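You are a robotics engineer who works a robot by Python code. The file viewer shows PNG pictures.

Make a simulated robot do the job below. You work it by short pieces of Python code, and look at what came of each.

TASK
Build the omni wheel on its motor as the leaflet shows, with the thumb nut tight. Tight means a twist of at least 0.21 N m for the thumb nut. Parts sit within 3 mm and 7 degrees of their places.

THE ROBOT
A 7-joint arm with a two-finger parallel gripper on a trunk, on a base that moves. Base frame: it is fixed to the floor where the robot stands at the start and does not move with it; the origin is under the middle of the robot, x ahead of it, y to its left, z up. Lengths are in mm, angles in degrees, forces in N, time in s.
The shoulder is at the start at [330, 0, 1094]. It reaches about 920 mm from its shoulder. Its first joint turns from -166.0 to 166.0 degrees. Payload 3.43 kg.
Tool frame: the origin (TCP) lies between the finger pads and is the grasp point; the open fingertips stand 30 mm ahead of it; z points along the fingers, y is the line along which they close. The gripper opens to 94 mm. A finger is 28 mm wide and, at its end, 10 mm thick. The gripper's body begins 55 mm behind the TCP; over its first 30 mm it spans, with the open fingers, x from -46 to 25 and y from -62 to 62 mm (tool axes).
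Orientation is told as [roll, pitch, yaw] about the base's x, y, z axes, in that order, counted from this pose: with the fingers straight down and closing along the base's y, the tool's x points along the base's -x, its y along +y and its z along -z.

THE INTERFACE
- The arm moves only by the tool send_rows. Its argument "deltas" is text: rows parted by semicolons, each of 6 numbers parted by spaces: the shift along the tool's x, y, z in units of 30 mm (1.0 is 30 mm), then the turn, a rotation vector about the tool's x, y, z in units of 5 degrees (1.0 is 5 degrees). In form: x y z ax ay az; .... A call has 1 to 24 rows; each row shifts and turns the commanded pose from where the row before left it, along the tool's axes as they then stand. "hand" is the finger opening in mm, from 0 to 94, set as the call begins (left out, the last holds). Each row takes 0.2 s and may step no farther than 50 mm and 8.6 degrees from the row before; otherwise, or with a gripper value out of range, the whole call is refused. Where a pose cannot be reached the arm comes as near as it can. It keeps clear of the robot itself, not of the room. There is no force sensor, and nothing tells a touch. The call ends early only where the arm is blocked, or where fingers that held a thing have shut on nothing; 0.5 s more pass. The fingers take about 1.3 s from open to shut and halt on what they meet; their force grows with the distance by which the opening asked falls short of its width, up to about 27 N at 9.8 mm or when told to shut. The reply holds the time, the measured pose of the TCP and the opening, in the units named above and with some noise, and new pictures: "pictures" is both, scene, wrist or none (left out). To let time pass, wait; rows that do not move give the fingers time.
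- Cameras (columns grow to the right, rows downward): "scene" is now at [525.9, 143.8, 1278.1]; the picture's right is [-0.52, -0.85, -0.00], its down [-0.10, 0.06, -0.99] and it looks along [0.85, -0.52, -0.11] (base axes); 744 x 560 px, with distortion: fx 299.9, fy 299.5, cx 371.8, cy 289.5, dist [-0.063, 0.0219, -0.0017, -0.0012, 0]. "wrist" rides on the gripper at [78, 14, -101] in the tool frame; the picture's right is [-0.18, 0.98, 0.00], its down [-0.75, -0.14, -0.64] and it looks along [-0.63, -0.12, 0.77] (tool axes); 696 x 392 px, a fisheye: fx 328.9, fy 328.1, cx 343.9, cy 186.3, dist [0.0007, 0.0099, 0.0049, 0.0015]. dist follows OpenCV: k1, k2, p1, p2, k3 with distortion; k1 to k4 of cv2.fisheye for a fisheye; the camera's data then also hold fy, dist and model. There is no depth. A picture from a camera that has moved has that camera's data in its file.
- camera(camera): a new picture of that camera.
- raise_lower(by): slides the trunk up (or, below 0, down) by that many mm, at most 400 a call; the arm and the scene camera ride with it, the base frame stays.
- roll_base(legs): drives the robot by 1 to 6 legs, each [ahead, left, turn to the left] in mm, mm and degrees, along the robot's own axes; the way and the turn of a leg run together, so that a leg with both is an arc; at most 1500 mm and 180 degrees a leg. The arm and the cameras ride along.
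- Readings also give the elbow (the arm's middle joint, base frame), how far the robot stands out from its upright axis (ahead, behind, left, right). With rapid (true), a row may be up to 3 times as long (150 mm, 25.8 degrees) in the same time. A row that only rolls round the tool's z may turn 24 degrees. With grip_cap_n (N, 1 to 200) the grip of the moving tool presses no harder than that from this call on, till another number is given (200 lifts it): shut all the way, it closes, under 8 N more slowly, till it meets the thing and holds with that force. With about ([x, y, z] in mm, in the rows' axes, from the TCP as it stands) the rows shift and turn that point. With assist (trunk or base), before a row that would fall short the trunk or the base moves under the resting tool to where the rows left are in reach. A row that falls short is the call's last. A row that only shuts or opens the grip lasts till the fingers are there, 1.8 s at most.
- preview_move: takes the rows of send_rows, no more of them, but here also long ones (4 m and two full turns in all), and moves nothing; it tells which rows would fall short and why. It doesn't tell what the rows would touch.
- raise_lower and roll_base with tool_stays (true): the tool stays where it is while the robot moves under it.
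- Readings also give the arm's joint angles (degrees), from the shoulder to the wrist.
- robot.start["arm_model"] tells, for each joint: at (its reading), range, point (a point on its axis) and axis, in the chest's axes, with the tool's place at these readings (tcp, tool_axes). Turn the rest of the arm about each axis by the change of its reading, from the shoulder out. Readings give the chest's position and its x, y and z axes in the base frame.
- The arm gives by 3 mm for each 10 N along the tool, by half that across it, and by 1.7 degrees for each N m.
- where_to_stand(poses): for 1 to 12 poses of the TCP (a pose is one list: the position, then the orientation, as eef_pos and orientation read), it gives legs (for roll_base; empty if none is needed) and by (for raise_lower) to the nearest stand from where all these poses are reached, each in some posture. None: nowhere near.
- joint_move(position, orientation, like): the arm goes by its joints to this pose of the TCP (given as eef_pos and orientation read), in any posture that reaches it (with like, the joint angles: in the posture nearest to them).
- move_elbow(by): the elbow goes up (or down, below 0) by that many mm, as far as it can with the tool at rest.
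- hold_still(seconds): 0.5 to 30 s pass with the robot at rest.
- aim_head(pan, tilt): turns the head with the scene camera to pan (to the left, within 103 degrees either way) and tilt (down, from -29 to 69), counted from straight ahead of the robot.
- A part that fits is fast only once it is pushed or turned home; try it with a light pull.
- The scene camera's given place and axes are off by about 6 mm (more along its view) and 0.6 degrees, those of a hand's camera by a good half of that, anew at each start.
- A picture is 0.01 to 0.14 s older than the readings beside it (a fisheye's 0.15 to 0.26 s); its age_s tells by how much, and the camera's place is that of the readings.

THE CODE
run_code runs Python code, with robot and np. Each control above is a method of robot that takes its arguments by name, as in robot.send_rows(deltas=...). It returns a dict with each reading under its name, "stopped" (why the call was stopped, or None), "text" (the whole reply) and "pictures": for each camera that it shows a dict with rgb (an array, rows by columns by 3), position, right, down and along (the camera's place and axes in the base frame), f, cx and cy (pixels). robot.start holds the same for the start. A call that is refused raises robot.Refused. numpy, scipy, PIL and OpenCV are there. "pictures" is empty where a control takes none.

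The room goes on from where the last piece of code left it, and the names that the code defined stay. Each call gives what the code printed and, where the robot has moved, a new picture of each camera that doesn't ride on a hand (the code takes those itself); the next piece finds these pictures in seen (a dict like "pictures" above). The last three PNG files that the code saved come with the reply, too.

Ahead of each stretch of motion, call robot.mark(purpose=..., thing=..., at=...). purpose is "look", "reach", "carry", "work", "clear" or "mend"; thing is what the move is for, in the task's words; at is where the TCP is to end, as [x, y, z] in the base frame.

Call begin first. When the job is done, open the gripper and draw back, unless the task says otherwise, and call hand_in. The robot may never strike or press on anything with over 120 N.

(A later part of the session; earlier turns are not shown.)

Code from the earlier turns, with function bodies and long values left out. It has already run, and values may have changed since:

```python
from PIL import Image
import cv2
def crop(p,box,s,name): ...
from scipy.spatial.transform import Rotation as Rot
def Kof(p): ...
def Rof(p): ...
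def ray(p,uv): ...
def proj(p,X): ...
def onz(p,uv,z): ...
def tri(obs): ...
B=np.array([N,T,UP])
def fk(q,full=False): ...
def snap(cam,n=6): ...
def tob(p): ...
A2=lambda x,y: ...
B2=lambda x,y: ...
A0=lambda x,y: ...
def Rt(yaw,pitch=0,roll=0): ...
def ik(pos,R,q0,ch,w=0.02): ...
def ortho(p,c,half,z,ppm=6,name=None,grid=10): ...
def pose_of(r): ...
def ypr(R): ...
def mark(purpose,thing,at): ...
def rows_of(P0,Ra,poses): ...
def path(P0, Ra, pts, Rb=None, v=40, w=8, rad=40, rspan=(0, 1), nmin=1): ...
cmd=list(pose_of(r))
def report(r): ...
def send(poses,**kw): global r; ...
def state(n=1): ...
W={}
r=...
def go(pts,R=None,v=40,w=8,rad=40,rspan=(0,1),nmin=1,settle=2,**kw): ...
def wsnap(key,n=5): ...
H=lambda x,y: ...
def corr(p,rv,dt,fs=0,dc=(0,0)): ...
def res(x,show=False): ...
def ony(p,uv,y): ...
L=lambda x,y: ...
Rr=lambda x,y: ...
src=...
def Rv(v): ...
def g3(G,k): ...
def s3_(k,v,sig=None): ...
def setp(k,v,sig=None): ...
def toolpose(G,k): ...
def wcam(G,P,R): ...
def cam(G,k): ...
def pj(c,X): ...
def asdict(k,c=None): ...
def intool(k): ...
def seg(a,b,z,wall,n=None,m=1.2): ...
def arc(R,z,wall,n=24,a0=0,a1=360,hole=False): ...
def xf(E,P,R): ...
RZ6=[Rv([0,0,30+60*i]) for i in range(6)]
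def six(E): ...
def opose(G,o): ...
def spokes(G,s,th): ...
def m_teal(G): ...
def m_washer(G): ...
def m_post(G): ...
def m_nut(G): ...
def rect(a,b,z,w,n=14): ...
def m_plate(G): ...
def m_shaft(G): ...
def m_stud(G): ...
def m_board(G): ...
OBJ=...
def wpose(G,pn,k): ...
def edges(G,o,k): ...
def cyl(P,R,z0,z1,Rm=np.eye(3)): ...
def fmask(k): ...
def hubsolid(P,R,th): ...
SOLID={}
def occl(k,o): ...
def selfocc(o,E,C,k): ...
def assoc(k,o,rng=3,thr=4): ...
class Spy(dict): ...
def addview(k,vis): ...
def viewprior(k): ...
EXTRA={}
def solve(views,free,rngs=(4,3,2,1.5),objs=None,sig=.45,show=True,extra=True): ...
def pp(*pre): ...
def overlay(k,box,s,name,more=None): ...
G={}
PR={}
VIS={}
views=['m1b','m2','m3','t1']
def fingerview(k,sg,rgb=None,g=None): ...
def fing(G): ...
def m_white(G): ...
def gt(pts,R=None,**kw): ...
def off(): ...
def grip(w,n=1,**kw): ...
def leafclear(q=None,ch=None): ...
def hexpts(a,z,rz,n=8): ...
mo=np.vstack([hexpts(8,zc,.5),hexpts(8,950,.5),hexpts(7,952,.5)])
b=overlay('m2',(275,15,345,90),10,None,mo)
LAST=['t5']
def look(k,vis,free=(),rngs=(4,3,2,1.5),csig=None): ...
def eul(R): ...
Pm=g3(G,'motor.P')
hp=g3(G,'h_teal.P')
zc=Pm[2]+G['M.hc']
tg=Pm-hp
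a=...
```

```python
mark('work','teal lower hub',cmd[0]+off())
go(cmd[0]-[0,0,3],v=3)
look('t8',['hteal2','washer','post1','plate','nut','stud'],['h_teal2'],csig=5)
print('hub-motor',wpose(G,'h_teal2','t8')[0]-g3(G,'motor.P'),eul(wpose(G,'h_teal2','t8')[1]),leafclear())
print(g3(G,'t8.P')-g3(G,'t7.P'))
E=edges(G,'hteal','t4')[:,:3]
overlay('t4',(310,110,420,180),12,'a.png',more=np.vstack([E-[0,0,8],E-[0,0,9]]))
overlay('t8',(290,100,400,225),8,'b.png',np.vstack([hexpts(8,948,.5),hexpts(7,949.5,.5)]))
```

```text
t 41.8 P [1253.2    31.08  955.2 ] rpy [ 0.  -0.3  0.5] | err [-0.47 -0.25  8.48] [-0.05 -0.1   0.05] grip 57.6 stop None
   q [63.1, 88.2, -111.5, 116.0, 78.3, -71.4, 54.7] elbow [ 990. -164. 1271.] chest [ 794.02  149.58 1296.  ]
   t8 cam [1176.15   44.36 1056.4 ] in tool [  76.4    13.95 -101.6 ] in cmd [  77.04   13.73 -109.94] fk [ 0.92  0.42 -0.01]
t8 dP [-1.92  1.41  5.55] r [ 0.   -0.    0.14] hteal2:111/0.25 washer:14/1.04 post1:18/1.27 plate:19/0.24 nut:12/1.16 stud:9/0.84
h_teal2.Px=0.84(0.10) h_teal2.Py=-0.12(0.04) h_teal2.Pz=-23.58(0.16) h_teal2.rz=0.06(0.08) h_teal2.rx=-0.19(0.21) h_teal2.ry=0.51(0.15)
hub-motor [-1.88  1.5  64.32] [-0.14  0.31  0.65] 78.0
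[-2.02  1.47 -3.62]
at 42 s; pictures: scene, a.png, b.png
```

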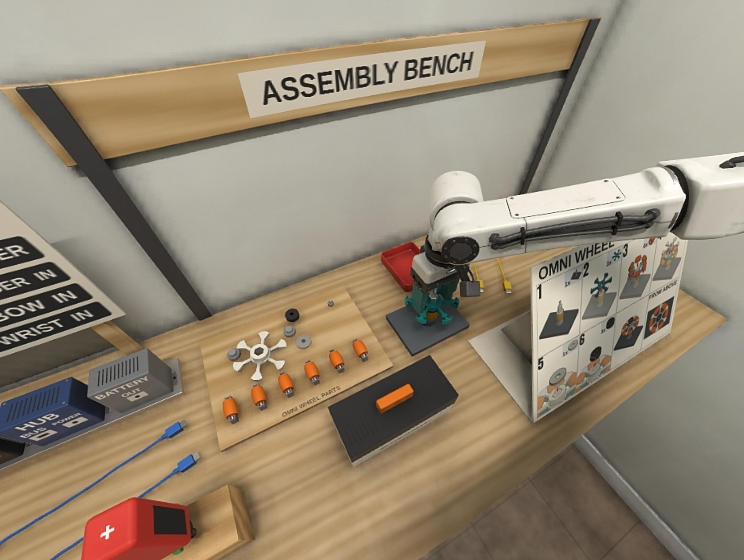

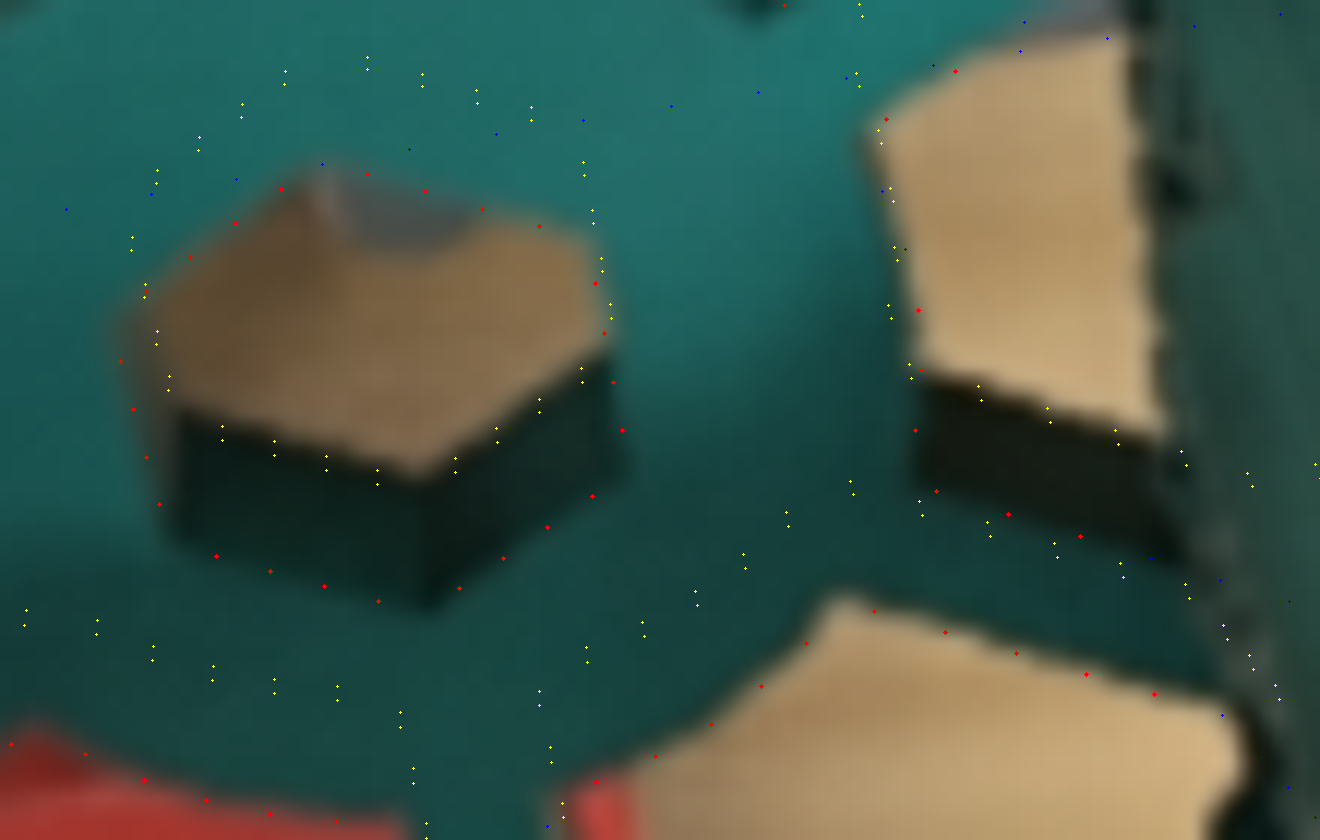

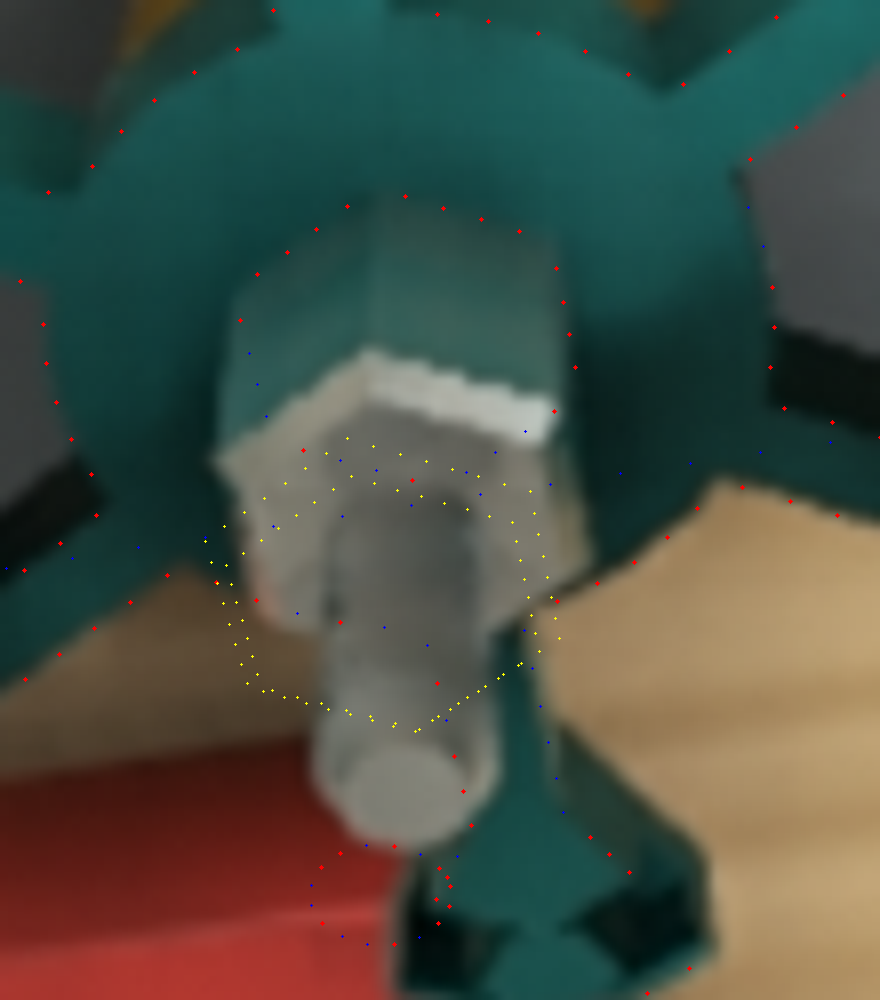

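```python
def look(k,vis,free=(),rngs=(4,3,2,1.5),csig=None,new=True):
    if new: wsnap(k)
    addview(k,vis); LAST[0]=k; q=W[k]
    if csig: q['csig']=csig; s3_(k+'.P',(q['P']+q['position']-q['R']@g3(G,'n.P'))/2)
    solve([k],lambda a:a.startswith(k+'.') or any(a.startswith(f+'.') for f in free),rngs=rngs)
    pp(*free)
look('t8',['hteal2','washer','post1','plate','nut','stud'],['h_teal2'],csig=5,new=False)
print(g3(G,'t8.P')-g3(G,'t7.P'))
zh=G['t8.Pz']
go((cmd[0][0],cmd[0][1],zh-2.0+1.8),v=5)
look('t9',['hteal2','washer','post1','plate','nut','stud'],['h_teal2'],csig=5)
print(g3(G,'t9.P')-g3(G,'t8.P'))
```

```text
t8 dP [ 0.2  -0.    9.23] r [ 0.07 -0.09 -0.01] hteal2:111/0.25 washer:27/0.22 post1:30/0.17 plate:27/0.17 nut:16/0.12 stud:16/0.29
h_teal2.Px=0.84(0.10) h_teal2.Py=-0.12(0.04) h_teal2.Pz=-23.58(0.16) h_teal2.rz=0.06(0.08) h_teal2.rx=-0.19(0.21) h_teal2.ry=0.52(0.15)
[0.1  0.05 0.06]
t 45.3 P [1252.92   31.61  956.8 ] rpy [ 0.2 -0.5  0.4] | err [-0.76  0.28  1.05] [ 0.15 -0.3  -0.05] grip 57.5 stop None
   q [63.4, 88.3, -111.3, 116.5, 78.2, -71.5, 54.9] elbow [ 991. -166. 1272.] chest [ 794.87  149.47 1295.6 ]
   t9 cam [1174.79   45.79 1057.7 ] in tool [  77.14   15.08 -101.52] in cmd [  78.41   15.17 -102.21] fk [ 0.87 -0.08  0.15]
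t9 dP [-0.23  0.16  1.98] r [ 0.07 -0.23 -0.08] hteal2:111/0.26 washer:27/0.15 post1:30/0.20 plate:26/0.15 nut:16/0.14 stud:12/0.19
h_teal2.Px=0.82(0.10) h_teal2.Py=-0.10(0.04) h_teal2.Pz=-23.59(0.16) h_teal2.rz=0.11(0.08) h_teal2.rx=-0.12(0.21) h_teal2.ry=0.56(0.15)
[-0.43  0.16  1.78]
at 46 s; pictures: scene
```

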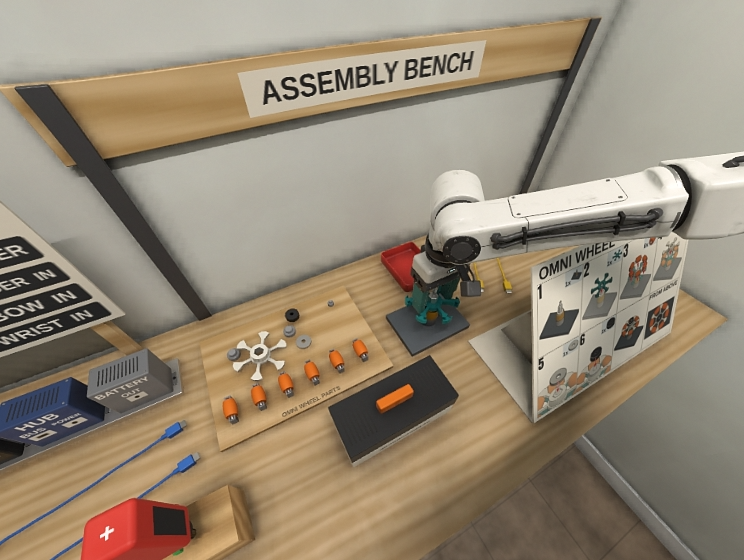

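```python
go(cmd[0]-[0,0,2.8],v=3,settle=1)
mark('clear','teal lower hub',cmd[0]+[0,0,50])
grip(68)
s3_('wheel.P',Pm+[0,0,67.9]); G['wheel.rz']=.5; setp('wheel.rx',0,.2); setp('wheel.ry',0,.2)
def m_wheel(G):
    E,hg=spokes(G,'T',9)
    return six(np.vstack(E+[seg((34.5,hg),(41,hg),0,9,3),seg((41,-hg),(34.5,-hg),0,9,3),arc(G['T.R'],0,9,5,-15,15)]))
OBJ['wheel']=(m_wheel,'wheel'); SOLID['wheel']=(lambda k:hubsolid(*opose(G,'wheel'),9),['stud'])
SOLID['stud']=(lambda k:[cyl(g3(G,'motor.P'),9.5,68,85),cyl(g3(G,'motor.P'),4,68,105)],['hteal','hteal2'])
look('t10',['wheel','washer','post1','plate','nut','stud'],['wheel'],csig=1)
tt=asdict('t2'); Pt=g3(G,'teal.P')
def gapview(k,o,i,z=0,ppm=16):
    P,R=wpose(G,o,k); R=R@RZ6[i]; us=np.arange(60,25,-1/ppm); vs=np.arange(30,-30,-1/ppm); Vv,Uu=np.meshgrid(vs,us)
    uv=pj(cam(G,k),np.c_[Uu.ravel(),Vv.ravel(),np.full(Uu.size,z)]@R.T+P).reshape(*Uu.shape,2).astype(np.float32)
    im=cv2.remap(W[k]['rgb'],uv[...,0],uv[...,1],cv2.INTER_CUBIC); im=(255*(im/255.)**.75).astype(np.uint8)
    for u in range(30,60,5): im[int((60-u)*ppm),::4]=(255,0,0); cv2.putText(im,str(u),(2,int((60-u)*ppm)),0,.4,(255,255,255))
    for v in range(-25,30,5): im[::4,int((30-v)*ppm)]=(255,0,0); cv2.putText(im,str(v),(int((30-v)*ppm),12),0,.4,(255,255,255))
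    return im
Image.fromarray(np.vstack([gapview('t2','teal',2),gapview('t10','wheel',3)])).save('a.png')
crop(W['t10'],(550,20,670,110),11,'b.png')
im=np.hstack([W['t3']['rgb'][5:75,280:355],W['t3']['rgb'][40:110,390:465]]); crop((255*(im/255.)**.7).astype(np.uint8),(0,0,150,70),11,'c.png')
```

```text
t 48.4 P [1253.08   30.67  954.2 ] rpy [-0.  -0.4  0.4] | err [-0.6  -0.66  1.25] [-0.05 -0.2  -0.05] grip 57.5 stop None
   q [63.3, 88.1, -111.4, 116.2, 78.2, -71.5, 54.8] elbow [ 991. -168. 1270.] chest [ 794.6   149.55 1295.8 ]
t 49.4 P [1254.9    31.08  955.1 ] rpy [ 0.2 -0.3  0.5] | err [ 1.23 -0.25  2.15] [ 0.15 -0.1   0.05] grip 68.0 stop None
   q [63.2, 88.0, -111.4, 116.1, 78.1, -71.5, 54.7] elbow [ 991. -168. 1270.] chest [ 794.74  149.51 1295.7 ]
   t10 cam [1176.05   44.54 1055.1 ] in tool [  78.2    14.5  -100.36] in cmd [  77.16   13.9  -102.41] fk [-0.28  0.84 -0.41]
t10 dP [0.2  0.21 1.45] r [ 0.08 -0.07 -0.03] wheel:104/0.22 washer:27/0.27 post1:30/0.15 plate:25/0.24 nut:16/0.12 stud:16/0.25
wheel.Px=1254.67(0.17) wheel.Py=31.41(0.07) wheel.Pz=932.42(0.20) wheel.rz=0.53(0.07) wheel.rx=-0.02(0.14) wheel.ry=0.16(0.11)
at 49 s; pictures: scene, a.png, b.png, c.png
```

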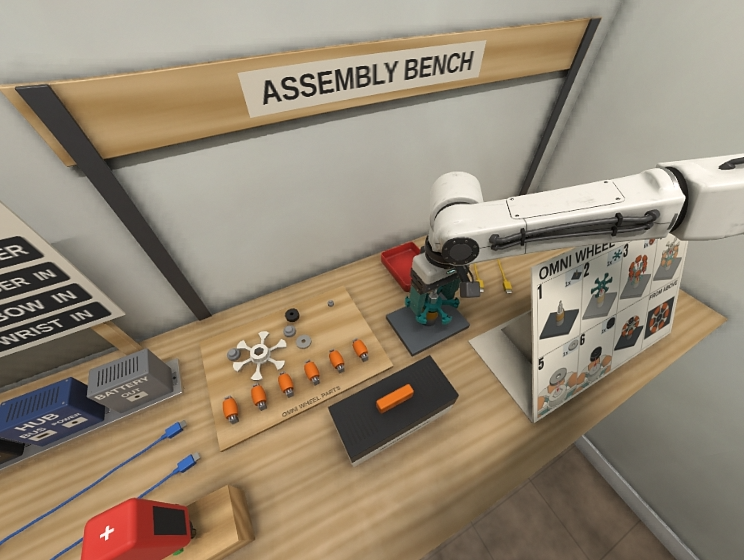

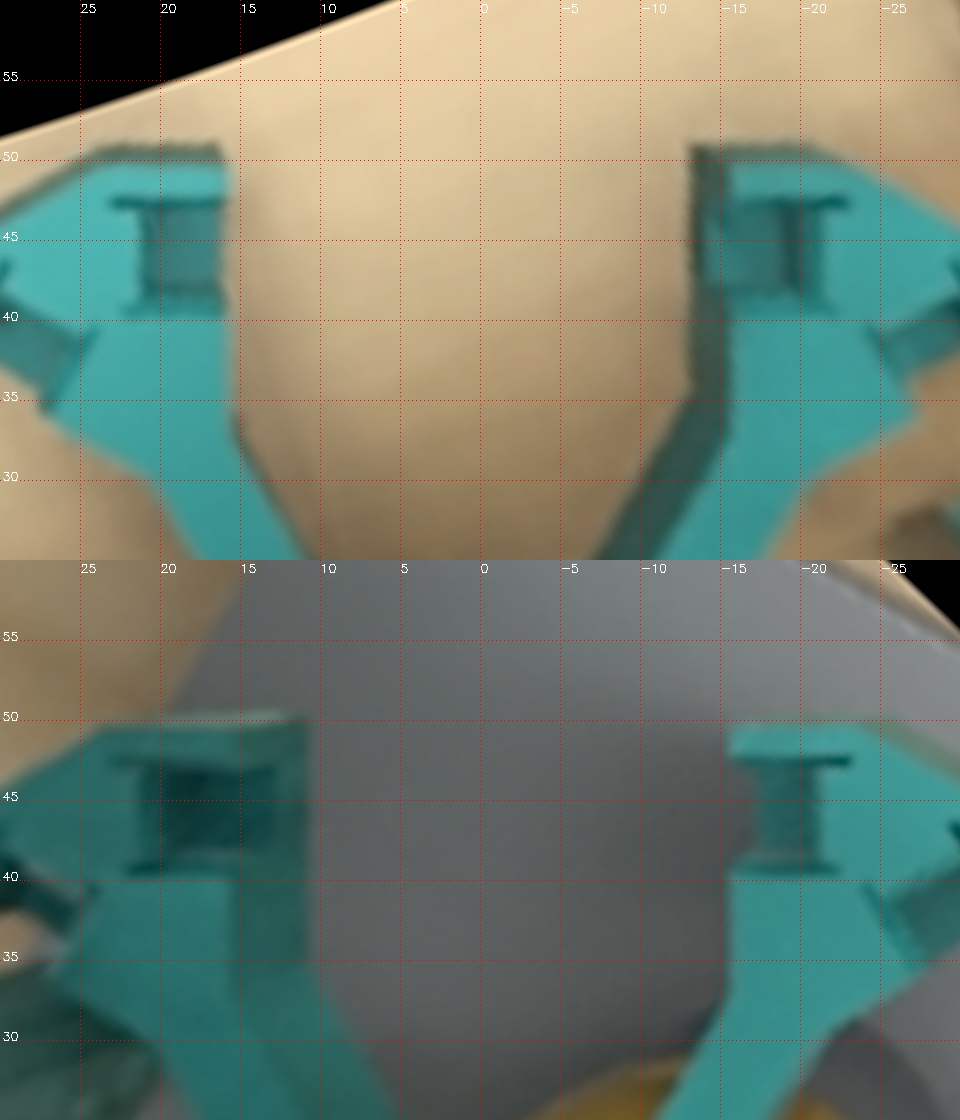

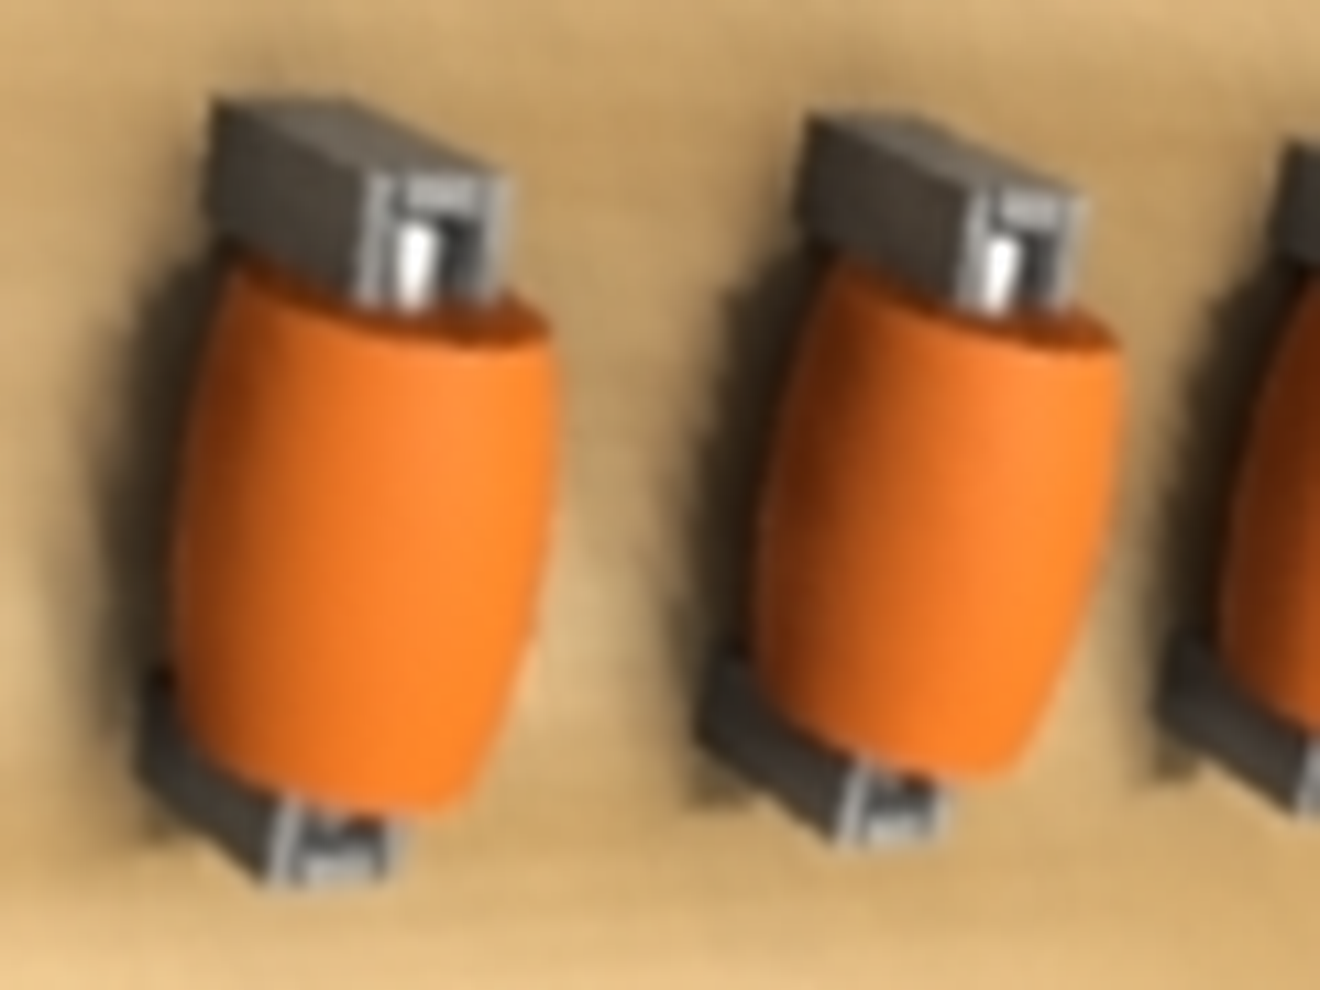

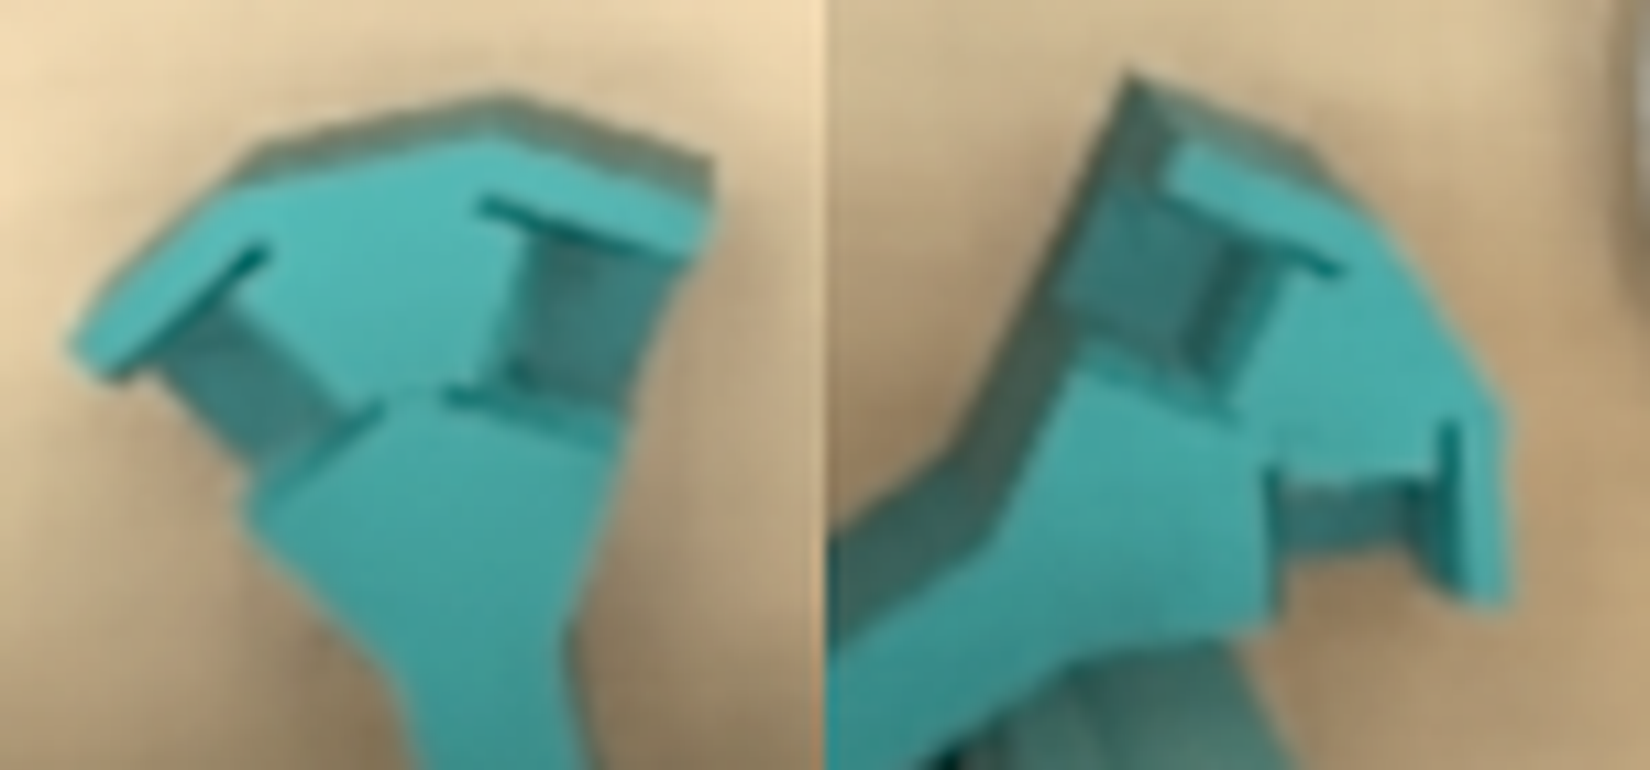

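```python
def m_roller(G,C):
    # axis along local x; C = camera in local axes
    R,Lh,rho=G['Ro.R'],G['Ro.L'],G['Ro.rho']; out=[]
    v=np.linspace(-12.5,12.5,9); rr=R-rho+np.sqrt(rho**2-v**2); dr=-v/np.sqrt(rho**2-v**2)
    D=np.hypot(C[1],C[2]); a0=np.arctan2(C[2],C[1]); da=np.arccos(np.clip((rr+dr*(C[0]-v))/D,-1,1)); Z=0*v
    for sg in (1,-1):
        a=a0+sg*da; c,s=np.cos(a),np.sin(a); out.append(np.c_[v,rr*c,rr*s,Z+1,dr*c,dr*s,Z,c,s,Z])
    re=R-rho+np.sqrt(rho**2-Lh**2)
    for sg in (1,-1):
        a=a0+np.radians(np.linspace(-55,55,9)); c,s=np.cos(a),np.sin(a); out.append(np.c_[Z+sg*Lh,re*c,re*s,Z,-s,c,Z+sg,Z,Z,Z])
    return np.vstack(out)
def edges(G,o,k):
    f,pn=OBJ[o]; P,R=wpose(G,pn,k)
    if f is m_roller: return xf(f(G,R.T@(cam(G,k)[0]-P)),P,R)
    return xf(f(G),P,R)
setp('Ro.R',11,.5);setp('Ro.L',15,1);setp('Ro.rho',55,3)
rp=onz(asdict('t4'),[H(1089,91),H(1186,93),H(1267,92),H(1335,94)],877); print(rp)
print(tri([(asdict('t4'),H(1089,91)),(asdict('t7'),H(1163,139)),(asdict('m1b'),H(1014,37))]))
X=tri([(asdict('t4'),H(1089,91)),(asdict('t7'),H(1163,139)),(asdict('m1b'),H(1014,37))])[0]
rp=onz(asdict('t4'),[H(1089,91),H(1186,93),H(1267,92),H(1335,94)],X[2]); print(rp)
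for i in range(6):
    OBJ['r%d'%i]=(m_roller,'r%d'%i); s3_('r%d.P'%i,rp[0]+(rp[3]-rp[0])*i/3); setp('r%d.rz'%i,.3,1)
for k,n in (('m1b',5),('m2',5),('t4',4),('t5',4),('t6',3),('t10',2)): VIS[k]+=['r%d'%i for i in range(n)]
EXTRA['rz']=lambda G:np.array([(G['r%d.Pz'%i]-G['r0.Pz'])/.05 for i in range(1,6)])
views+=['t10']
solve(views,lambda a:a[0]=='r' or a.startswith('Ro'),rngs=(4,3,2),objs=['r%d'%i for i in range(6)],show=False)
solve(views,lambda a:True,rngs=(1.5,1.5)); pp('Ro',*['r%d'%i for i in range(6)],'c','wheel','motor')
overlay('t10',(550,20,670,110),8,'a.png')
q0=np.array(r['joint angles']); ch=B@np.array(r['chest position']); Pw=g3(G,'wheel.P')
for a in (-90,-30,30,90,150,210):
    u=np.array([np.cos(np.radians(a)),np.sin(np.radians(a)),0]); qq=q0.copy(); qq[6]=55-a
    q_,e=ik(Pw+51*u+[0,0,31],Rt(a),qq,ch); print(a,q_.round(),round(e,1),leafclear(q_,ch),(fk(q_,True)[2][3]+ch).round())
```

```text
[[1255.18  191.41  877.  ]
 [1256.45  242.71  877.  ]
 [1255.26  293.51  877.  ]
 [1254.82  344.43  877.  ]]
(array([1255.91,  192.61,  874.87]), [array([-0.2,  0. ]), array([ 0.3, -0.3]), array([-0. ,  0.2])])
[[1255.89  192.78  874.87]
 [1257.17  244.55  874.87]
 [1255.97  295.82  874.87]
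 [1255.53  347.21  874.87]]
m1b dP [0.06 0.41 1.83] r [ 0.04 -0.01 -0.13] teal:138/0.17 white:198/0.19 washer:28/0.25 post1:21/0.18 nut:16/0.16 plate:63/0.17 shaft:27/0.23 r0:33/0.22 r1:29/0.15 r2:33/0.18 r3:36/0.22 r4:36/0.16
m2 dP [0.72 0.36 2.75] r [ 0.03  0.16 -0.07] teal:131/0.20 white:196/0.18 washer:27/0.18 post1:26/0.16 nut:16/0.05 plate:62/0.17 shaft:24/0.36 r0:24/0.20 r1:24/0.14 r2:24/0.15 r3:28/0.21 r4:13/0.14
m3 dP [0.53 1.49 1.97] r [-0.1   0.19  0.19] teal:82/0.20 white:198/0.10 washer:28/0.16 post1:27/0.24 nut:16/0.34 plate:37/0.19 shaft:26/0.08
t1 dP [0.1  0.72 2.2 ] r [-0.12  0.22  0.16] teal:148/0.16 white:155/0.12 washer:28/0.18 post1:32/0.10 plate:40/0.14 shaft:5/0.31
t2 dP [ 0.13 -0.3   0.99] r [ 0.06 -0.03 -0.07] teal:150/0.19 washer:29/0.20 post1:31/0.22 white:150/0.16
t3 dP [0.65 0.7  2.08] r [ 0.05  0.02 -0.1 ] hteal:124/0.25 washer:31/0.20 post1:32/0.16 white:134/0.13
t4 dP [ 0.4  -0.25  1.54] r [ 0.23  0.14 -0.14] hteal:122/0.26 washer:27/0.21 post1:26/0.16 white:194/0.14 plate:27/0.23 nut:16/0.13 r0:36/0.12 r1:36/0.09 r2:36/0.16 r3:31/0.20
t5 dP [0.44 0.01 1.61] r [ 0.17 -0.15  0.32] hteal:123/0.25 washer:27/0.21 post1:27/0.12 white:172/0.13 plate:27/0.13 nut:16/0.13 stud:16/0.21 r0:35/0.14 r1:35/0.17 r2:35/0.13 r3:21/0.13
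t10 dP [0.48 0.23 1.47] r [ 0.09 -0.1  -0.  ] wheel:104/0.21 washer:27/0.21 post1:30/0.15 plate:26/0.24 nut:16/0.14 stud:15/0.24 r0:36/0.09 r1:35/0.19
Ro.R=11.96(0.04) Ro.L=15.08(0.04) Ro.rho=54.71(1.93)
r0.Px=1255.94(0.54) r0.Py=195.21(0.38) r0.Pz=871.56(0.89) r0.rz=0.71(0.34)
r1.Px=1255.48(0.57) r1.Py=247.25(0.45) r1.Pz=871.57(0.89) r1.rz=0.71(0.40)
r2.Px=1255.11(0.61) r2.Py=299.27(0.53) r2.Pz=871.56(0.89) r2.rz=0.49(0.51)
r3.Px=1254.63(0.66) r3.Py=351.40(0.64) r3.Pz=871.56(0.89) r3.rz=0.54(0.59)
r4.Px=1254.31(0.73) r4.Py=403.54(0.76) r4.Pz=871.56(0.89) r4.rz=0.35(0.79)
r5.Px=1255.29(0.00) r5.Py=450.16(0.00) r5.Pz=871.56(0.89) r5.rz=0.30(0.00)
c.Px=75.11(0.48) c.Py=14.67(0.19) c.Pz=-98.60(0.77) c.rx=0.42(0.12) c.ry=0.35(0.17) c.rz=0.03(0.08) c.f=0.35(0.17) c.a=-0.01(0.07) c.cx=0.23(0.96) c.cy=-2.54(0.59) c.k=0.01(0.09)
wheel.Px=1254.88(0.54) wheel.Py=31.44(0.32) wheel.Pz=932.55(0.84) wheel.rz=0.60(0.12) wheel.rx=-0.01(0.14) wheel.ry=0.13(0.12)
motor.Px=1254.71(0.52) motor.Py=31.18(0.32) motor.Pz=864.37(0.85) motor.rz=0.62(0.11)
-90 [  67.   89. -111.  113.   81.  -71.  137.] 0.0 83.0 [ 970. -179. 1279.]
-30 [  60.   88. -109.  105.   83.  -72.   77.] 0.0 100.0 [1012. -153. 1272.]
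30 [  56.   88. -109.  108.   82.  -73.   24.] 0.0 102.0 [1032. -136. 1269.]
90 [  58.   88. -110.  118.   78.  -73.  -28.] 0.0 94.0 [1019. -147. 1270.]
150 [  66.   89. -112.  126.   75.  -73.  -87.] 0.0 87.0 [ 978. -174. 1274.]
210 [  71.   90. -113.  123.   77.  -71. -155.] 0.0 74.0 [ 950. -189. 1282.]
at 49 s; pictures: a.png
```

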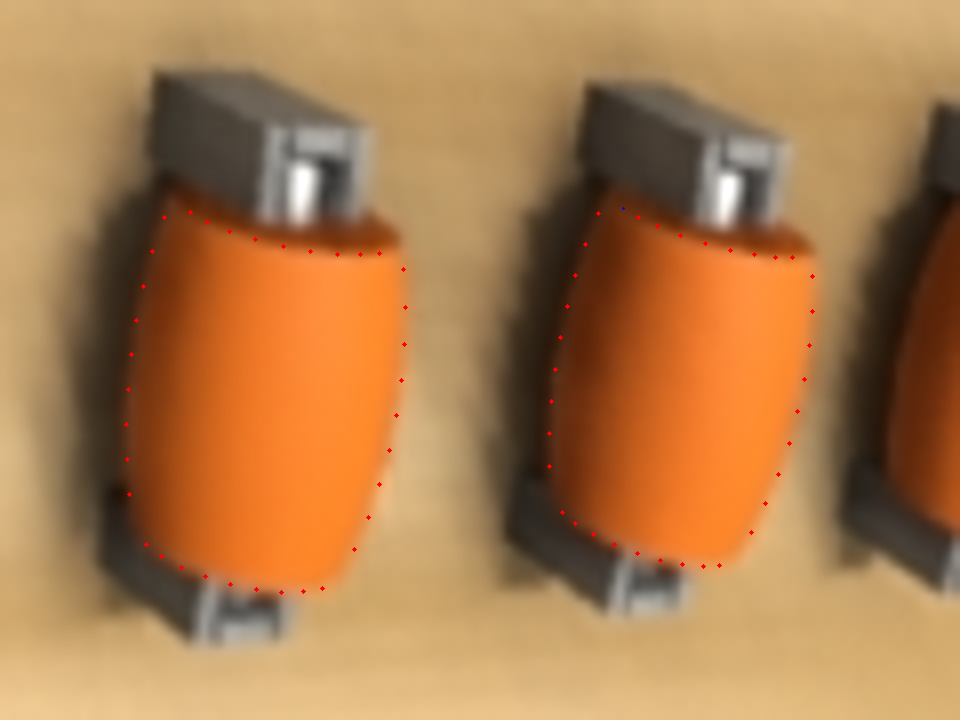

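```python
tt=asdict('t10')
for z in (874,875,876,877): print(z,onz(tt,[(550+272/8-.5,20+126/8-.5),(550+372/8-.5,20+127/8-.5)],z)-g3(G,'r0.P'))
s3_('r5.P',2*g3(G,'r4.P')-g3(G,'r3.P'))
YW=0.55
def rdir(a): return np.array([np.cos(np.radians(a)),np.sin(np.radians(a)),0])
def Ry(yaw): return Rv([0,-.1,0])@Rt(yaw)
def pickpose(i,side): return g3(G,'r%d.P'%i)+side*7*rdir(90+YW)+[0,0,30+4.8]
P0=cmd[0]+off()
mark('clear','teal lower hub',P0+[0,0,22])
gt(P0+[0,0,22],v=15,settle=0)
tg=pickpose(0,1)
mark('reach','roller 1',tg)
gt([(P0[0],P0[1],1022),(tg[0],tg[1],1015),tg+[0,0,16]],Ry(90+YW),v=35,w=8.4,rad=[(20,40),(90,70)],rspan=(.03,.97),hand=40)
look('a0',['r0','r1','r2','washer','post1','white'],rngs=(8,6,4,3,2,1.5))
overlay('a0',(0,0,696,392),2,'a.png')
```

```text
874 [[-23.4   -4.96   2.44]
 [-23.5    5.88   2.44]]
875 [[-23.7   -5.77   3.44]
 [-23.81   5.01   3.44]]
876 [[-24.01  -6.58   4.44]
 [-24.11   4.14   4.44]]
877 [[-24.31  -7.39   5.44]
 [-24.41   3.27   5.44]]
t 50.6 P [1254.04   31.64  976.2 ] rpy [ 0.1 -0.3  0.5] | err [0.36 0.31 1.25] [ 0.05 -0.1   0.05] grip 68.0 stop None
   q [63.7, 89.7, -109.1, 117.4, 80.4, -72.9, 54.7] elbow [ 988. -168. 1281.] chest [ 794.74  149.51 1295.7 ]
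t 53.9 P [1256.33  202.4   922.8 ] rpy [ 0.1  0.  90.4] | err [0.94 0.42 1.9 ] [ 0.2  -0.   -0.15] grip 40.2 stop None
   q [41.6, 86.7, -115.9, 115.7, 75.0, -68.4, -12.8] elbow [1090.  -73. 1258.] chest [ 794.81  148.52 1296.  ]
   a0 cam [1241.14  125.12 1023.6 ] in tool [  77.17   15.91 -100.77] in cmd [  76.72   14.81 -102.73] fk [-0.19  0.25  0.55]
a0 dP [ 1.67 -0.32  1.7 ] r [-0.08  0.23 -0.15] r0:36/0.24 r1:36/0.22 r2:14/0.14
at 54 s; pictures: scene, a.png
```

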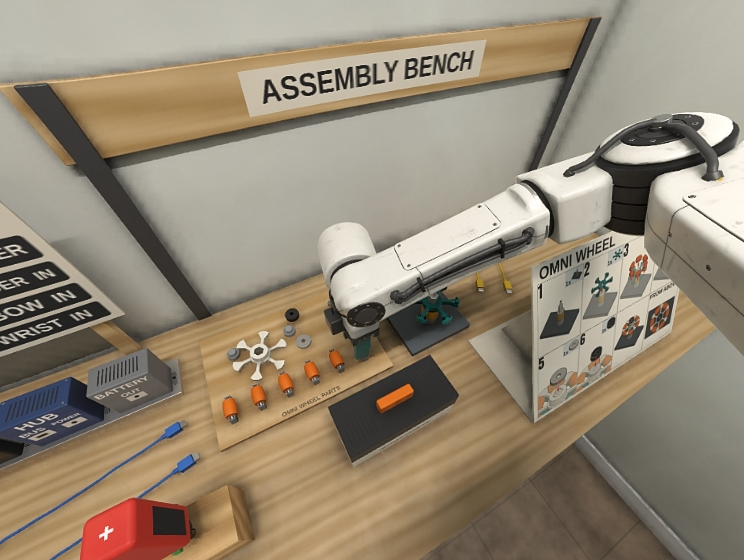

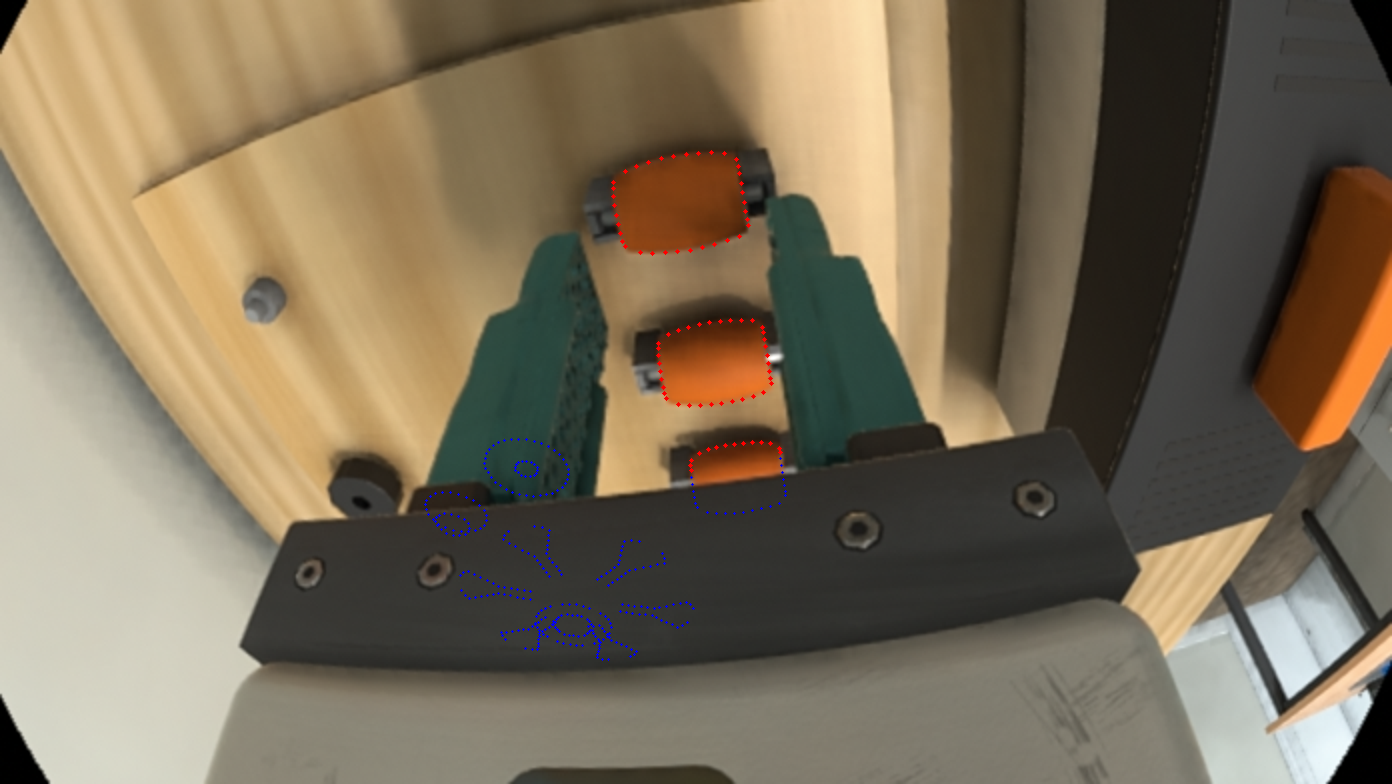

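```python
zb=857.6
c1=onz(asdict('a0'),H(133,199),zb); c2=onz(asdict('t1'),[H(580,383),H(1312,266)],zb); c3=onz(asdict('a0'),[H(885,50),H(893,200)],zb); print(c1,c2,c3)
setp('B.a',(c1[0]-c3[0,0])/2,3); setp('B.b',(c2[1,1]-c2[0,1])/2,3); s3_('board.P',[(c1[0]+c3[0,0])/2-1.6,(c2[1,1]+c2[0,1])/2-1.1,zb]); G['board.rz']=.55
def m_board(G): return rect(G['B.a'],G['B.b'],0,4,40)
OBJ['board']=(m_board,'board')
VIS['a0']=['r0','r1','r2','nut']; views.append('a0')
for k in views: VIS[k].append('board')
solve(views,lambda a:a.startswith('board') or a.startswith('B.'),rngs=(4,3,2),objs=['board'],show=False)
solve(views,lambda a:True,rngs=(1.5,1.5)); pp('Ro','r0','r1','c','F','board','B','wheel','teal','washer','o')
overlay('a0',(0,0,696,392),2,'a.png')
```

```text
[1435.77  153.3   857.6 ] [[1437.05  153.21  857.6 ]
 [1434.84  491.7   857.6 ]] [[1199.29  166.6   857.6 ]
 [1198.9   209.67  857.6 ]]
m1b dP [-0.01  0.35  1.84] r [ 0.03 -0.02 -0.13] teal:139/0.16 white:198/0.18 washer:28/0.26 post1:21/0.19 nut:16/0.17 plate:63/0.17 shaft:28/0.21 r0:33/0.20 r1:29/0.18 r2:33/0.16 r3:36/0.23 r4:36/0.17 board:56/0.32
m2 dP [0.66 0.32 2.74] r [ 0.02  0.16 -0.07] teal:132/0.19 white:196/0.17 washer:27/0.16 post1:26/0.17 nut:16/0.07 plate:62/0.17 shaft:26/0.31 r0:24/0.23 r1:24/0.18 r2:24/0.15 r3:28/0.21 r4:13/0.14 board:46/0.41
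m3 dP [0.39 1.45 1.89] r [-0.08  0.17  0.2 ] teal:86/0.19 white:198/0.10 washer:28/0.16 post1:27/0.22 nut:16/0.33 plate:37/0.20 shaft:26/0.10 board:72/0.21
t1 dP [-0.1   0.72  2.15] r [-0.08  0.2   0.17] teal:148/0.17 white:154/0.12 washer:28/0.19 post1:32/0.08 plate:40/0.14 shaft:5/0.29 board:64/0.31
t2 dP [-0.16 -0.23  1.12] r [ 0.02 -0.02 -0.08] teal:150/0.19 washer:29/0.18 post1:31/0.19 white:149/0.15 board:44/0.26
t3 dP [0.35 0.72 2.18] r [ 0.02  0.04 -0.1 ] hteal:124/0.25 washer:31/0.21 post1:32/0.17 white:134/0.14 board:33/0.21
t4 dP [ 0.26 -0.32  1.49] r [ 0.23  0.14 -0.14] hteal:123/0.25 washer:27/0.19 post1:26/0.15 white:194/0.15 plate:26/0.21 nut:16/0.11 r0:36/0.09 r1:36/0.11 r2:36/0.17 r3:31/0.19 board:36/0.35
t5 dP [ 0.3  -0.07  1.56] r [ 0.17 -0.15  0.31] hteal:123/0.26 washer:27/0.20 post1:27/0.13 white:172/0.13 plate:27/0.12 nut:16/0.12 stud:16/0.23 r0:35/0.14 r1:35/0.16 r2:35/0.11 r3:21/0.13 board:31/0.39
t10 dP [0.3  0.15 1.43] r [ 0.09 -0.09 -0.  ] wheel:104/0.20 washer:27/0.24 post1:30/0.14 plate:26/0.26 nut:16/0.14 stud:16/0.24 r0:36/0.11 r1:35/0.16 board:21/0.67
a0 dP [0.74 0.33 1.86] r [-0.05  0.23 -0.16] r0:36/0.23 r1:36/0.19 r2:15/0.14 nut:8/0.14 board:26/0.23
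Ro.R=11.96(0.04) Ro.L=15.10(0.04) Ro.rho=55.29(1.76)
r0.Px=1254.97(0.36) r0.Py=195.33(0.32) r0.Pz=872.30(0.77) r0.rz=0.80(0.28)
r1.Px=1254.46(0.39) r1.Py=247.41(0.39) r1.Pz=872.30(0.77) r1.rz=0.79(0.34)
c.Px=75.64(0.35) c.Py=14.76(0.17) c.Pz=-99.37(0.64) c.rx=0.48(0.08) c.ry=0.36(0.14) c.rz=0.01(0.07) c.f=0.23(0.14) c.a=-0.03(0.06) c.cx=0.32(0.81) c.cy=-2.67(0.45) c.k=0.03(0.08)
F.w=13.77(0.12) F.d=0.54(0.17) F.z=29.98(0.30) F.x=0.17(0.19)
board.Px=1315.91(0.47) board.Py=321.30(0.47) board.Pz=858.22(0.75) board.rz=0.47(0.09)
B.a=119.69(0.24) B.b=170.02(0.38)
wheel.Px=1254.03(0.39) wheel.Py=31.43(0.29) wheel.Pz=933.26(0.73) wheel.rz=0.61(0.11) wheel.rx=-0.02(0.14) wheel.ry=0.16(0.12)
teal.Px=1360.76(0.41) teal.Py=217.06(0.29) teal.Pz=868.25(0.72) teal.rz=-0.02(0.09)
washer.Px=1330.35(0.44) washer.Py=290.87(0.37) washer.Pz=864.05(0.74)
o.Px=0.27(0.32) o.Py=0.36(0.32) o.Pz=1.85(0.33)
at 54 s; pictures: a.png
```

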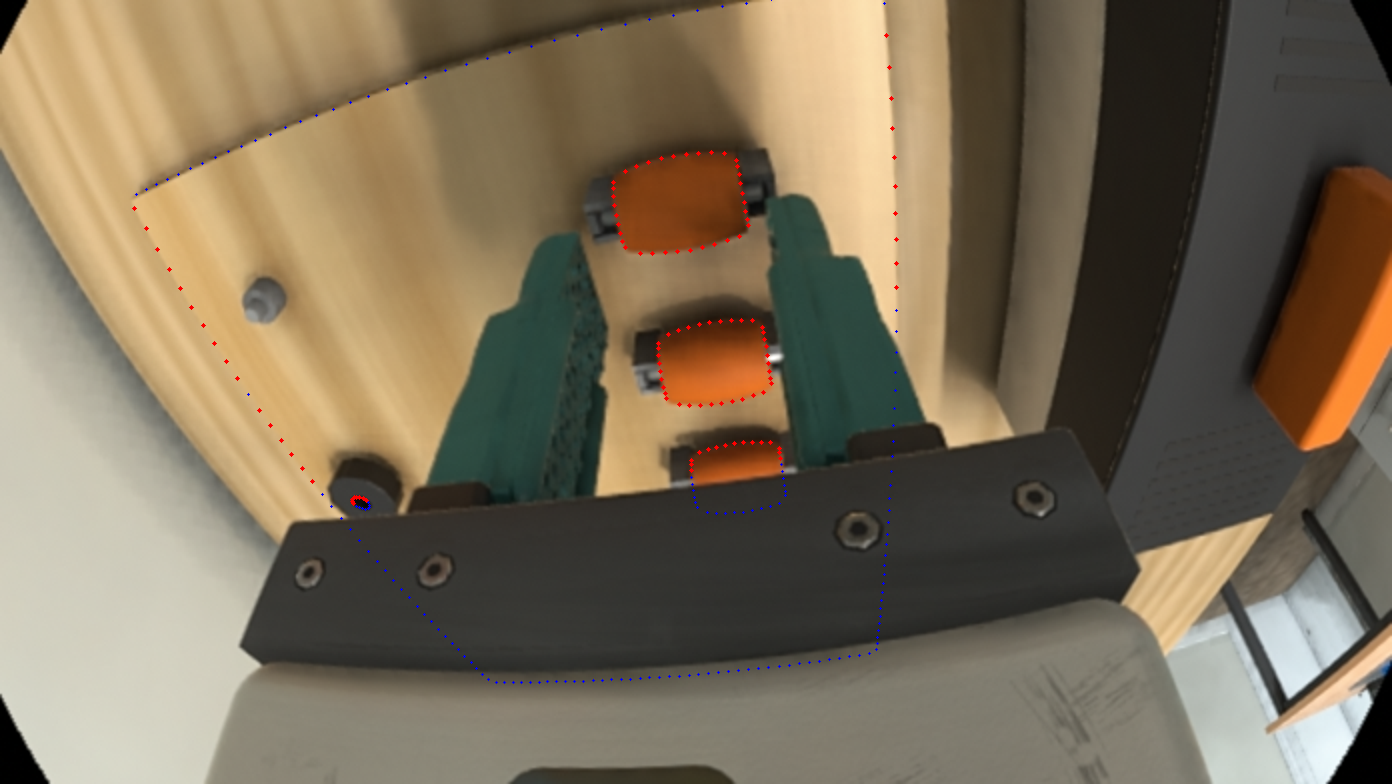

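```python
def m_fing(G,g):
    out=[]; w,z,x0=G['F.w'],G['F.z'],G['F.x']
    for sg in (1,-1):
        y=sg*(g/2+G['F.d'])
        out+=[[x0+x,y,z,1,0,0,0,0,1,0] for x in np.linspace(-10,10,8)]+[[x0-w,y,zz,0,0,1,-1,0,0,0] for zz in np.linspace(14,26,6)]
    return np.array(out,float)
def edges(G,o,k):
    if o=='fing': return xf(m_fing(G,W[k]['grip']),*toolpose(G,k))
    f,pn=OBJ[o]; P,R=wpose(G,pn,k)
    if f is m_roller: return xf(f(G,R.T@(cam(G,k)[0]-P)),P,R)
    return xf(f(G),P,R)
OBJ['fing']=(m_fing,'motor')
exec(src[src.index('def assoc'):src.index('class Spy')].replace("m=fmask(k)|occl(k,o)","m=(fmask(k)|occl(k,o))*(o!='fing')"))
for k in ('m1b','m2','t4','a0'): VIS[k].append('fing')
PR['F.d']=(0,1); PR['F.z']=(30,1.); PR['F.x']=(0,.6)
solve(views,lambda a:True,rngs=(2,1.5),show=['m1b','t4','a0']); pp('r0','c','F','board','wheel','teal','washer','o','h_teal')
overlay('a0',(230,60,450,220),6,'a.png')
```

```text
m1b dP [-0.03  0.33  1.82] r [ 0.03 -0.02 -0.13] teal:139/0.15 white:198/0.19 washer:28/0.26 post1:21/0.17 nut:16/0.17 plate:63/0.18 shaft:28/0.21 r0:32/0.19 r1:29/0.15 r2:33/0.18 r3:36/0.22 r4:36/0.17 board:56/0.32 fing:28/0.20
t4 dP [ 0.24 -0.33  1.48] r [ 0.23  0.14 -0.13] hteal:124/0.26 washer:27/0.20 post1:26/0.15 white:194/0.15 plate:26/0.22 nut:16/0.11 r0:36/0.13 r1:36/0.11 r2:36/0.17 r3:31/0.20 board:36/0.36 fing:26/0.31
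a0 dP [0.52 0.79 1.91] r [-0.04  0.24 -0.15] r0:36/0.23 r1:36/0.20 r2:15/0.15 nut:8/0.11 board:26/0.23 fing:23/0.38
r0.Px=1254.66(0.38) r0.Py=195.36(0.31) r0.Pz=872.96(1.10) r0.rz=0.75(0.28)
c.Px=76.07(0.39) c.Py=14.93(0.14) c.Pz=-100.01(1.02) c.rx=0.48(0.08) c.ry=0.34(0.14) c.rz=0.07(0.06) c.f=0.22(0.14) c.a=-0.02(0.06) c.cx=0.50(0.80) c.cy=-2.67(0.45) c.k=0.03(0.08)
F.w=13.79(0.10) F.d=0.72(0.10) F.z=29.83(0.95) F.x=0.44(0.35)
board.Px=1315.77(0.45) board.Py=321.35(0.47) board.Pz=858.86(1.09) board.rz=0.40(0.08)
wheel.Px=1253.57(0.41) wheel.Py=31.48(0.29) wheel.Pz=933.87(1.08) wheel.rz=0.54(0.10) wheel.rx=-0.01(0.14) wheel.ry=0.16(0.12)
teal.Px=1360.50(0.41) teal.Py=217.02(0.29) teal.Pz=868.87(1.07) teal.rz=-0.09(0.08)
washer.Px=1330.18(0.43) washer.Py=290.89(0.36) washer.Pz=864.66(1.08)
o.Px=0.30(0.32) o.Py=0.35(0.32) o.Pz=1.85(0.33)
h_teal.Px=-0.32(0.36) h_teal.Py=0.03(0.06) h_teal.Pz=-22.10(1.03) h_teal.rz=0.03(0.08) h_teal.rx=-0.23(0.12) h_teal.ry=0.39(0.10)
at 54 s; pictures: a.png
```

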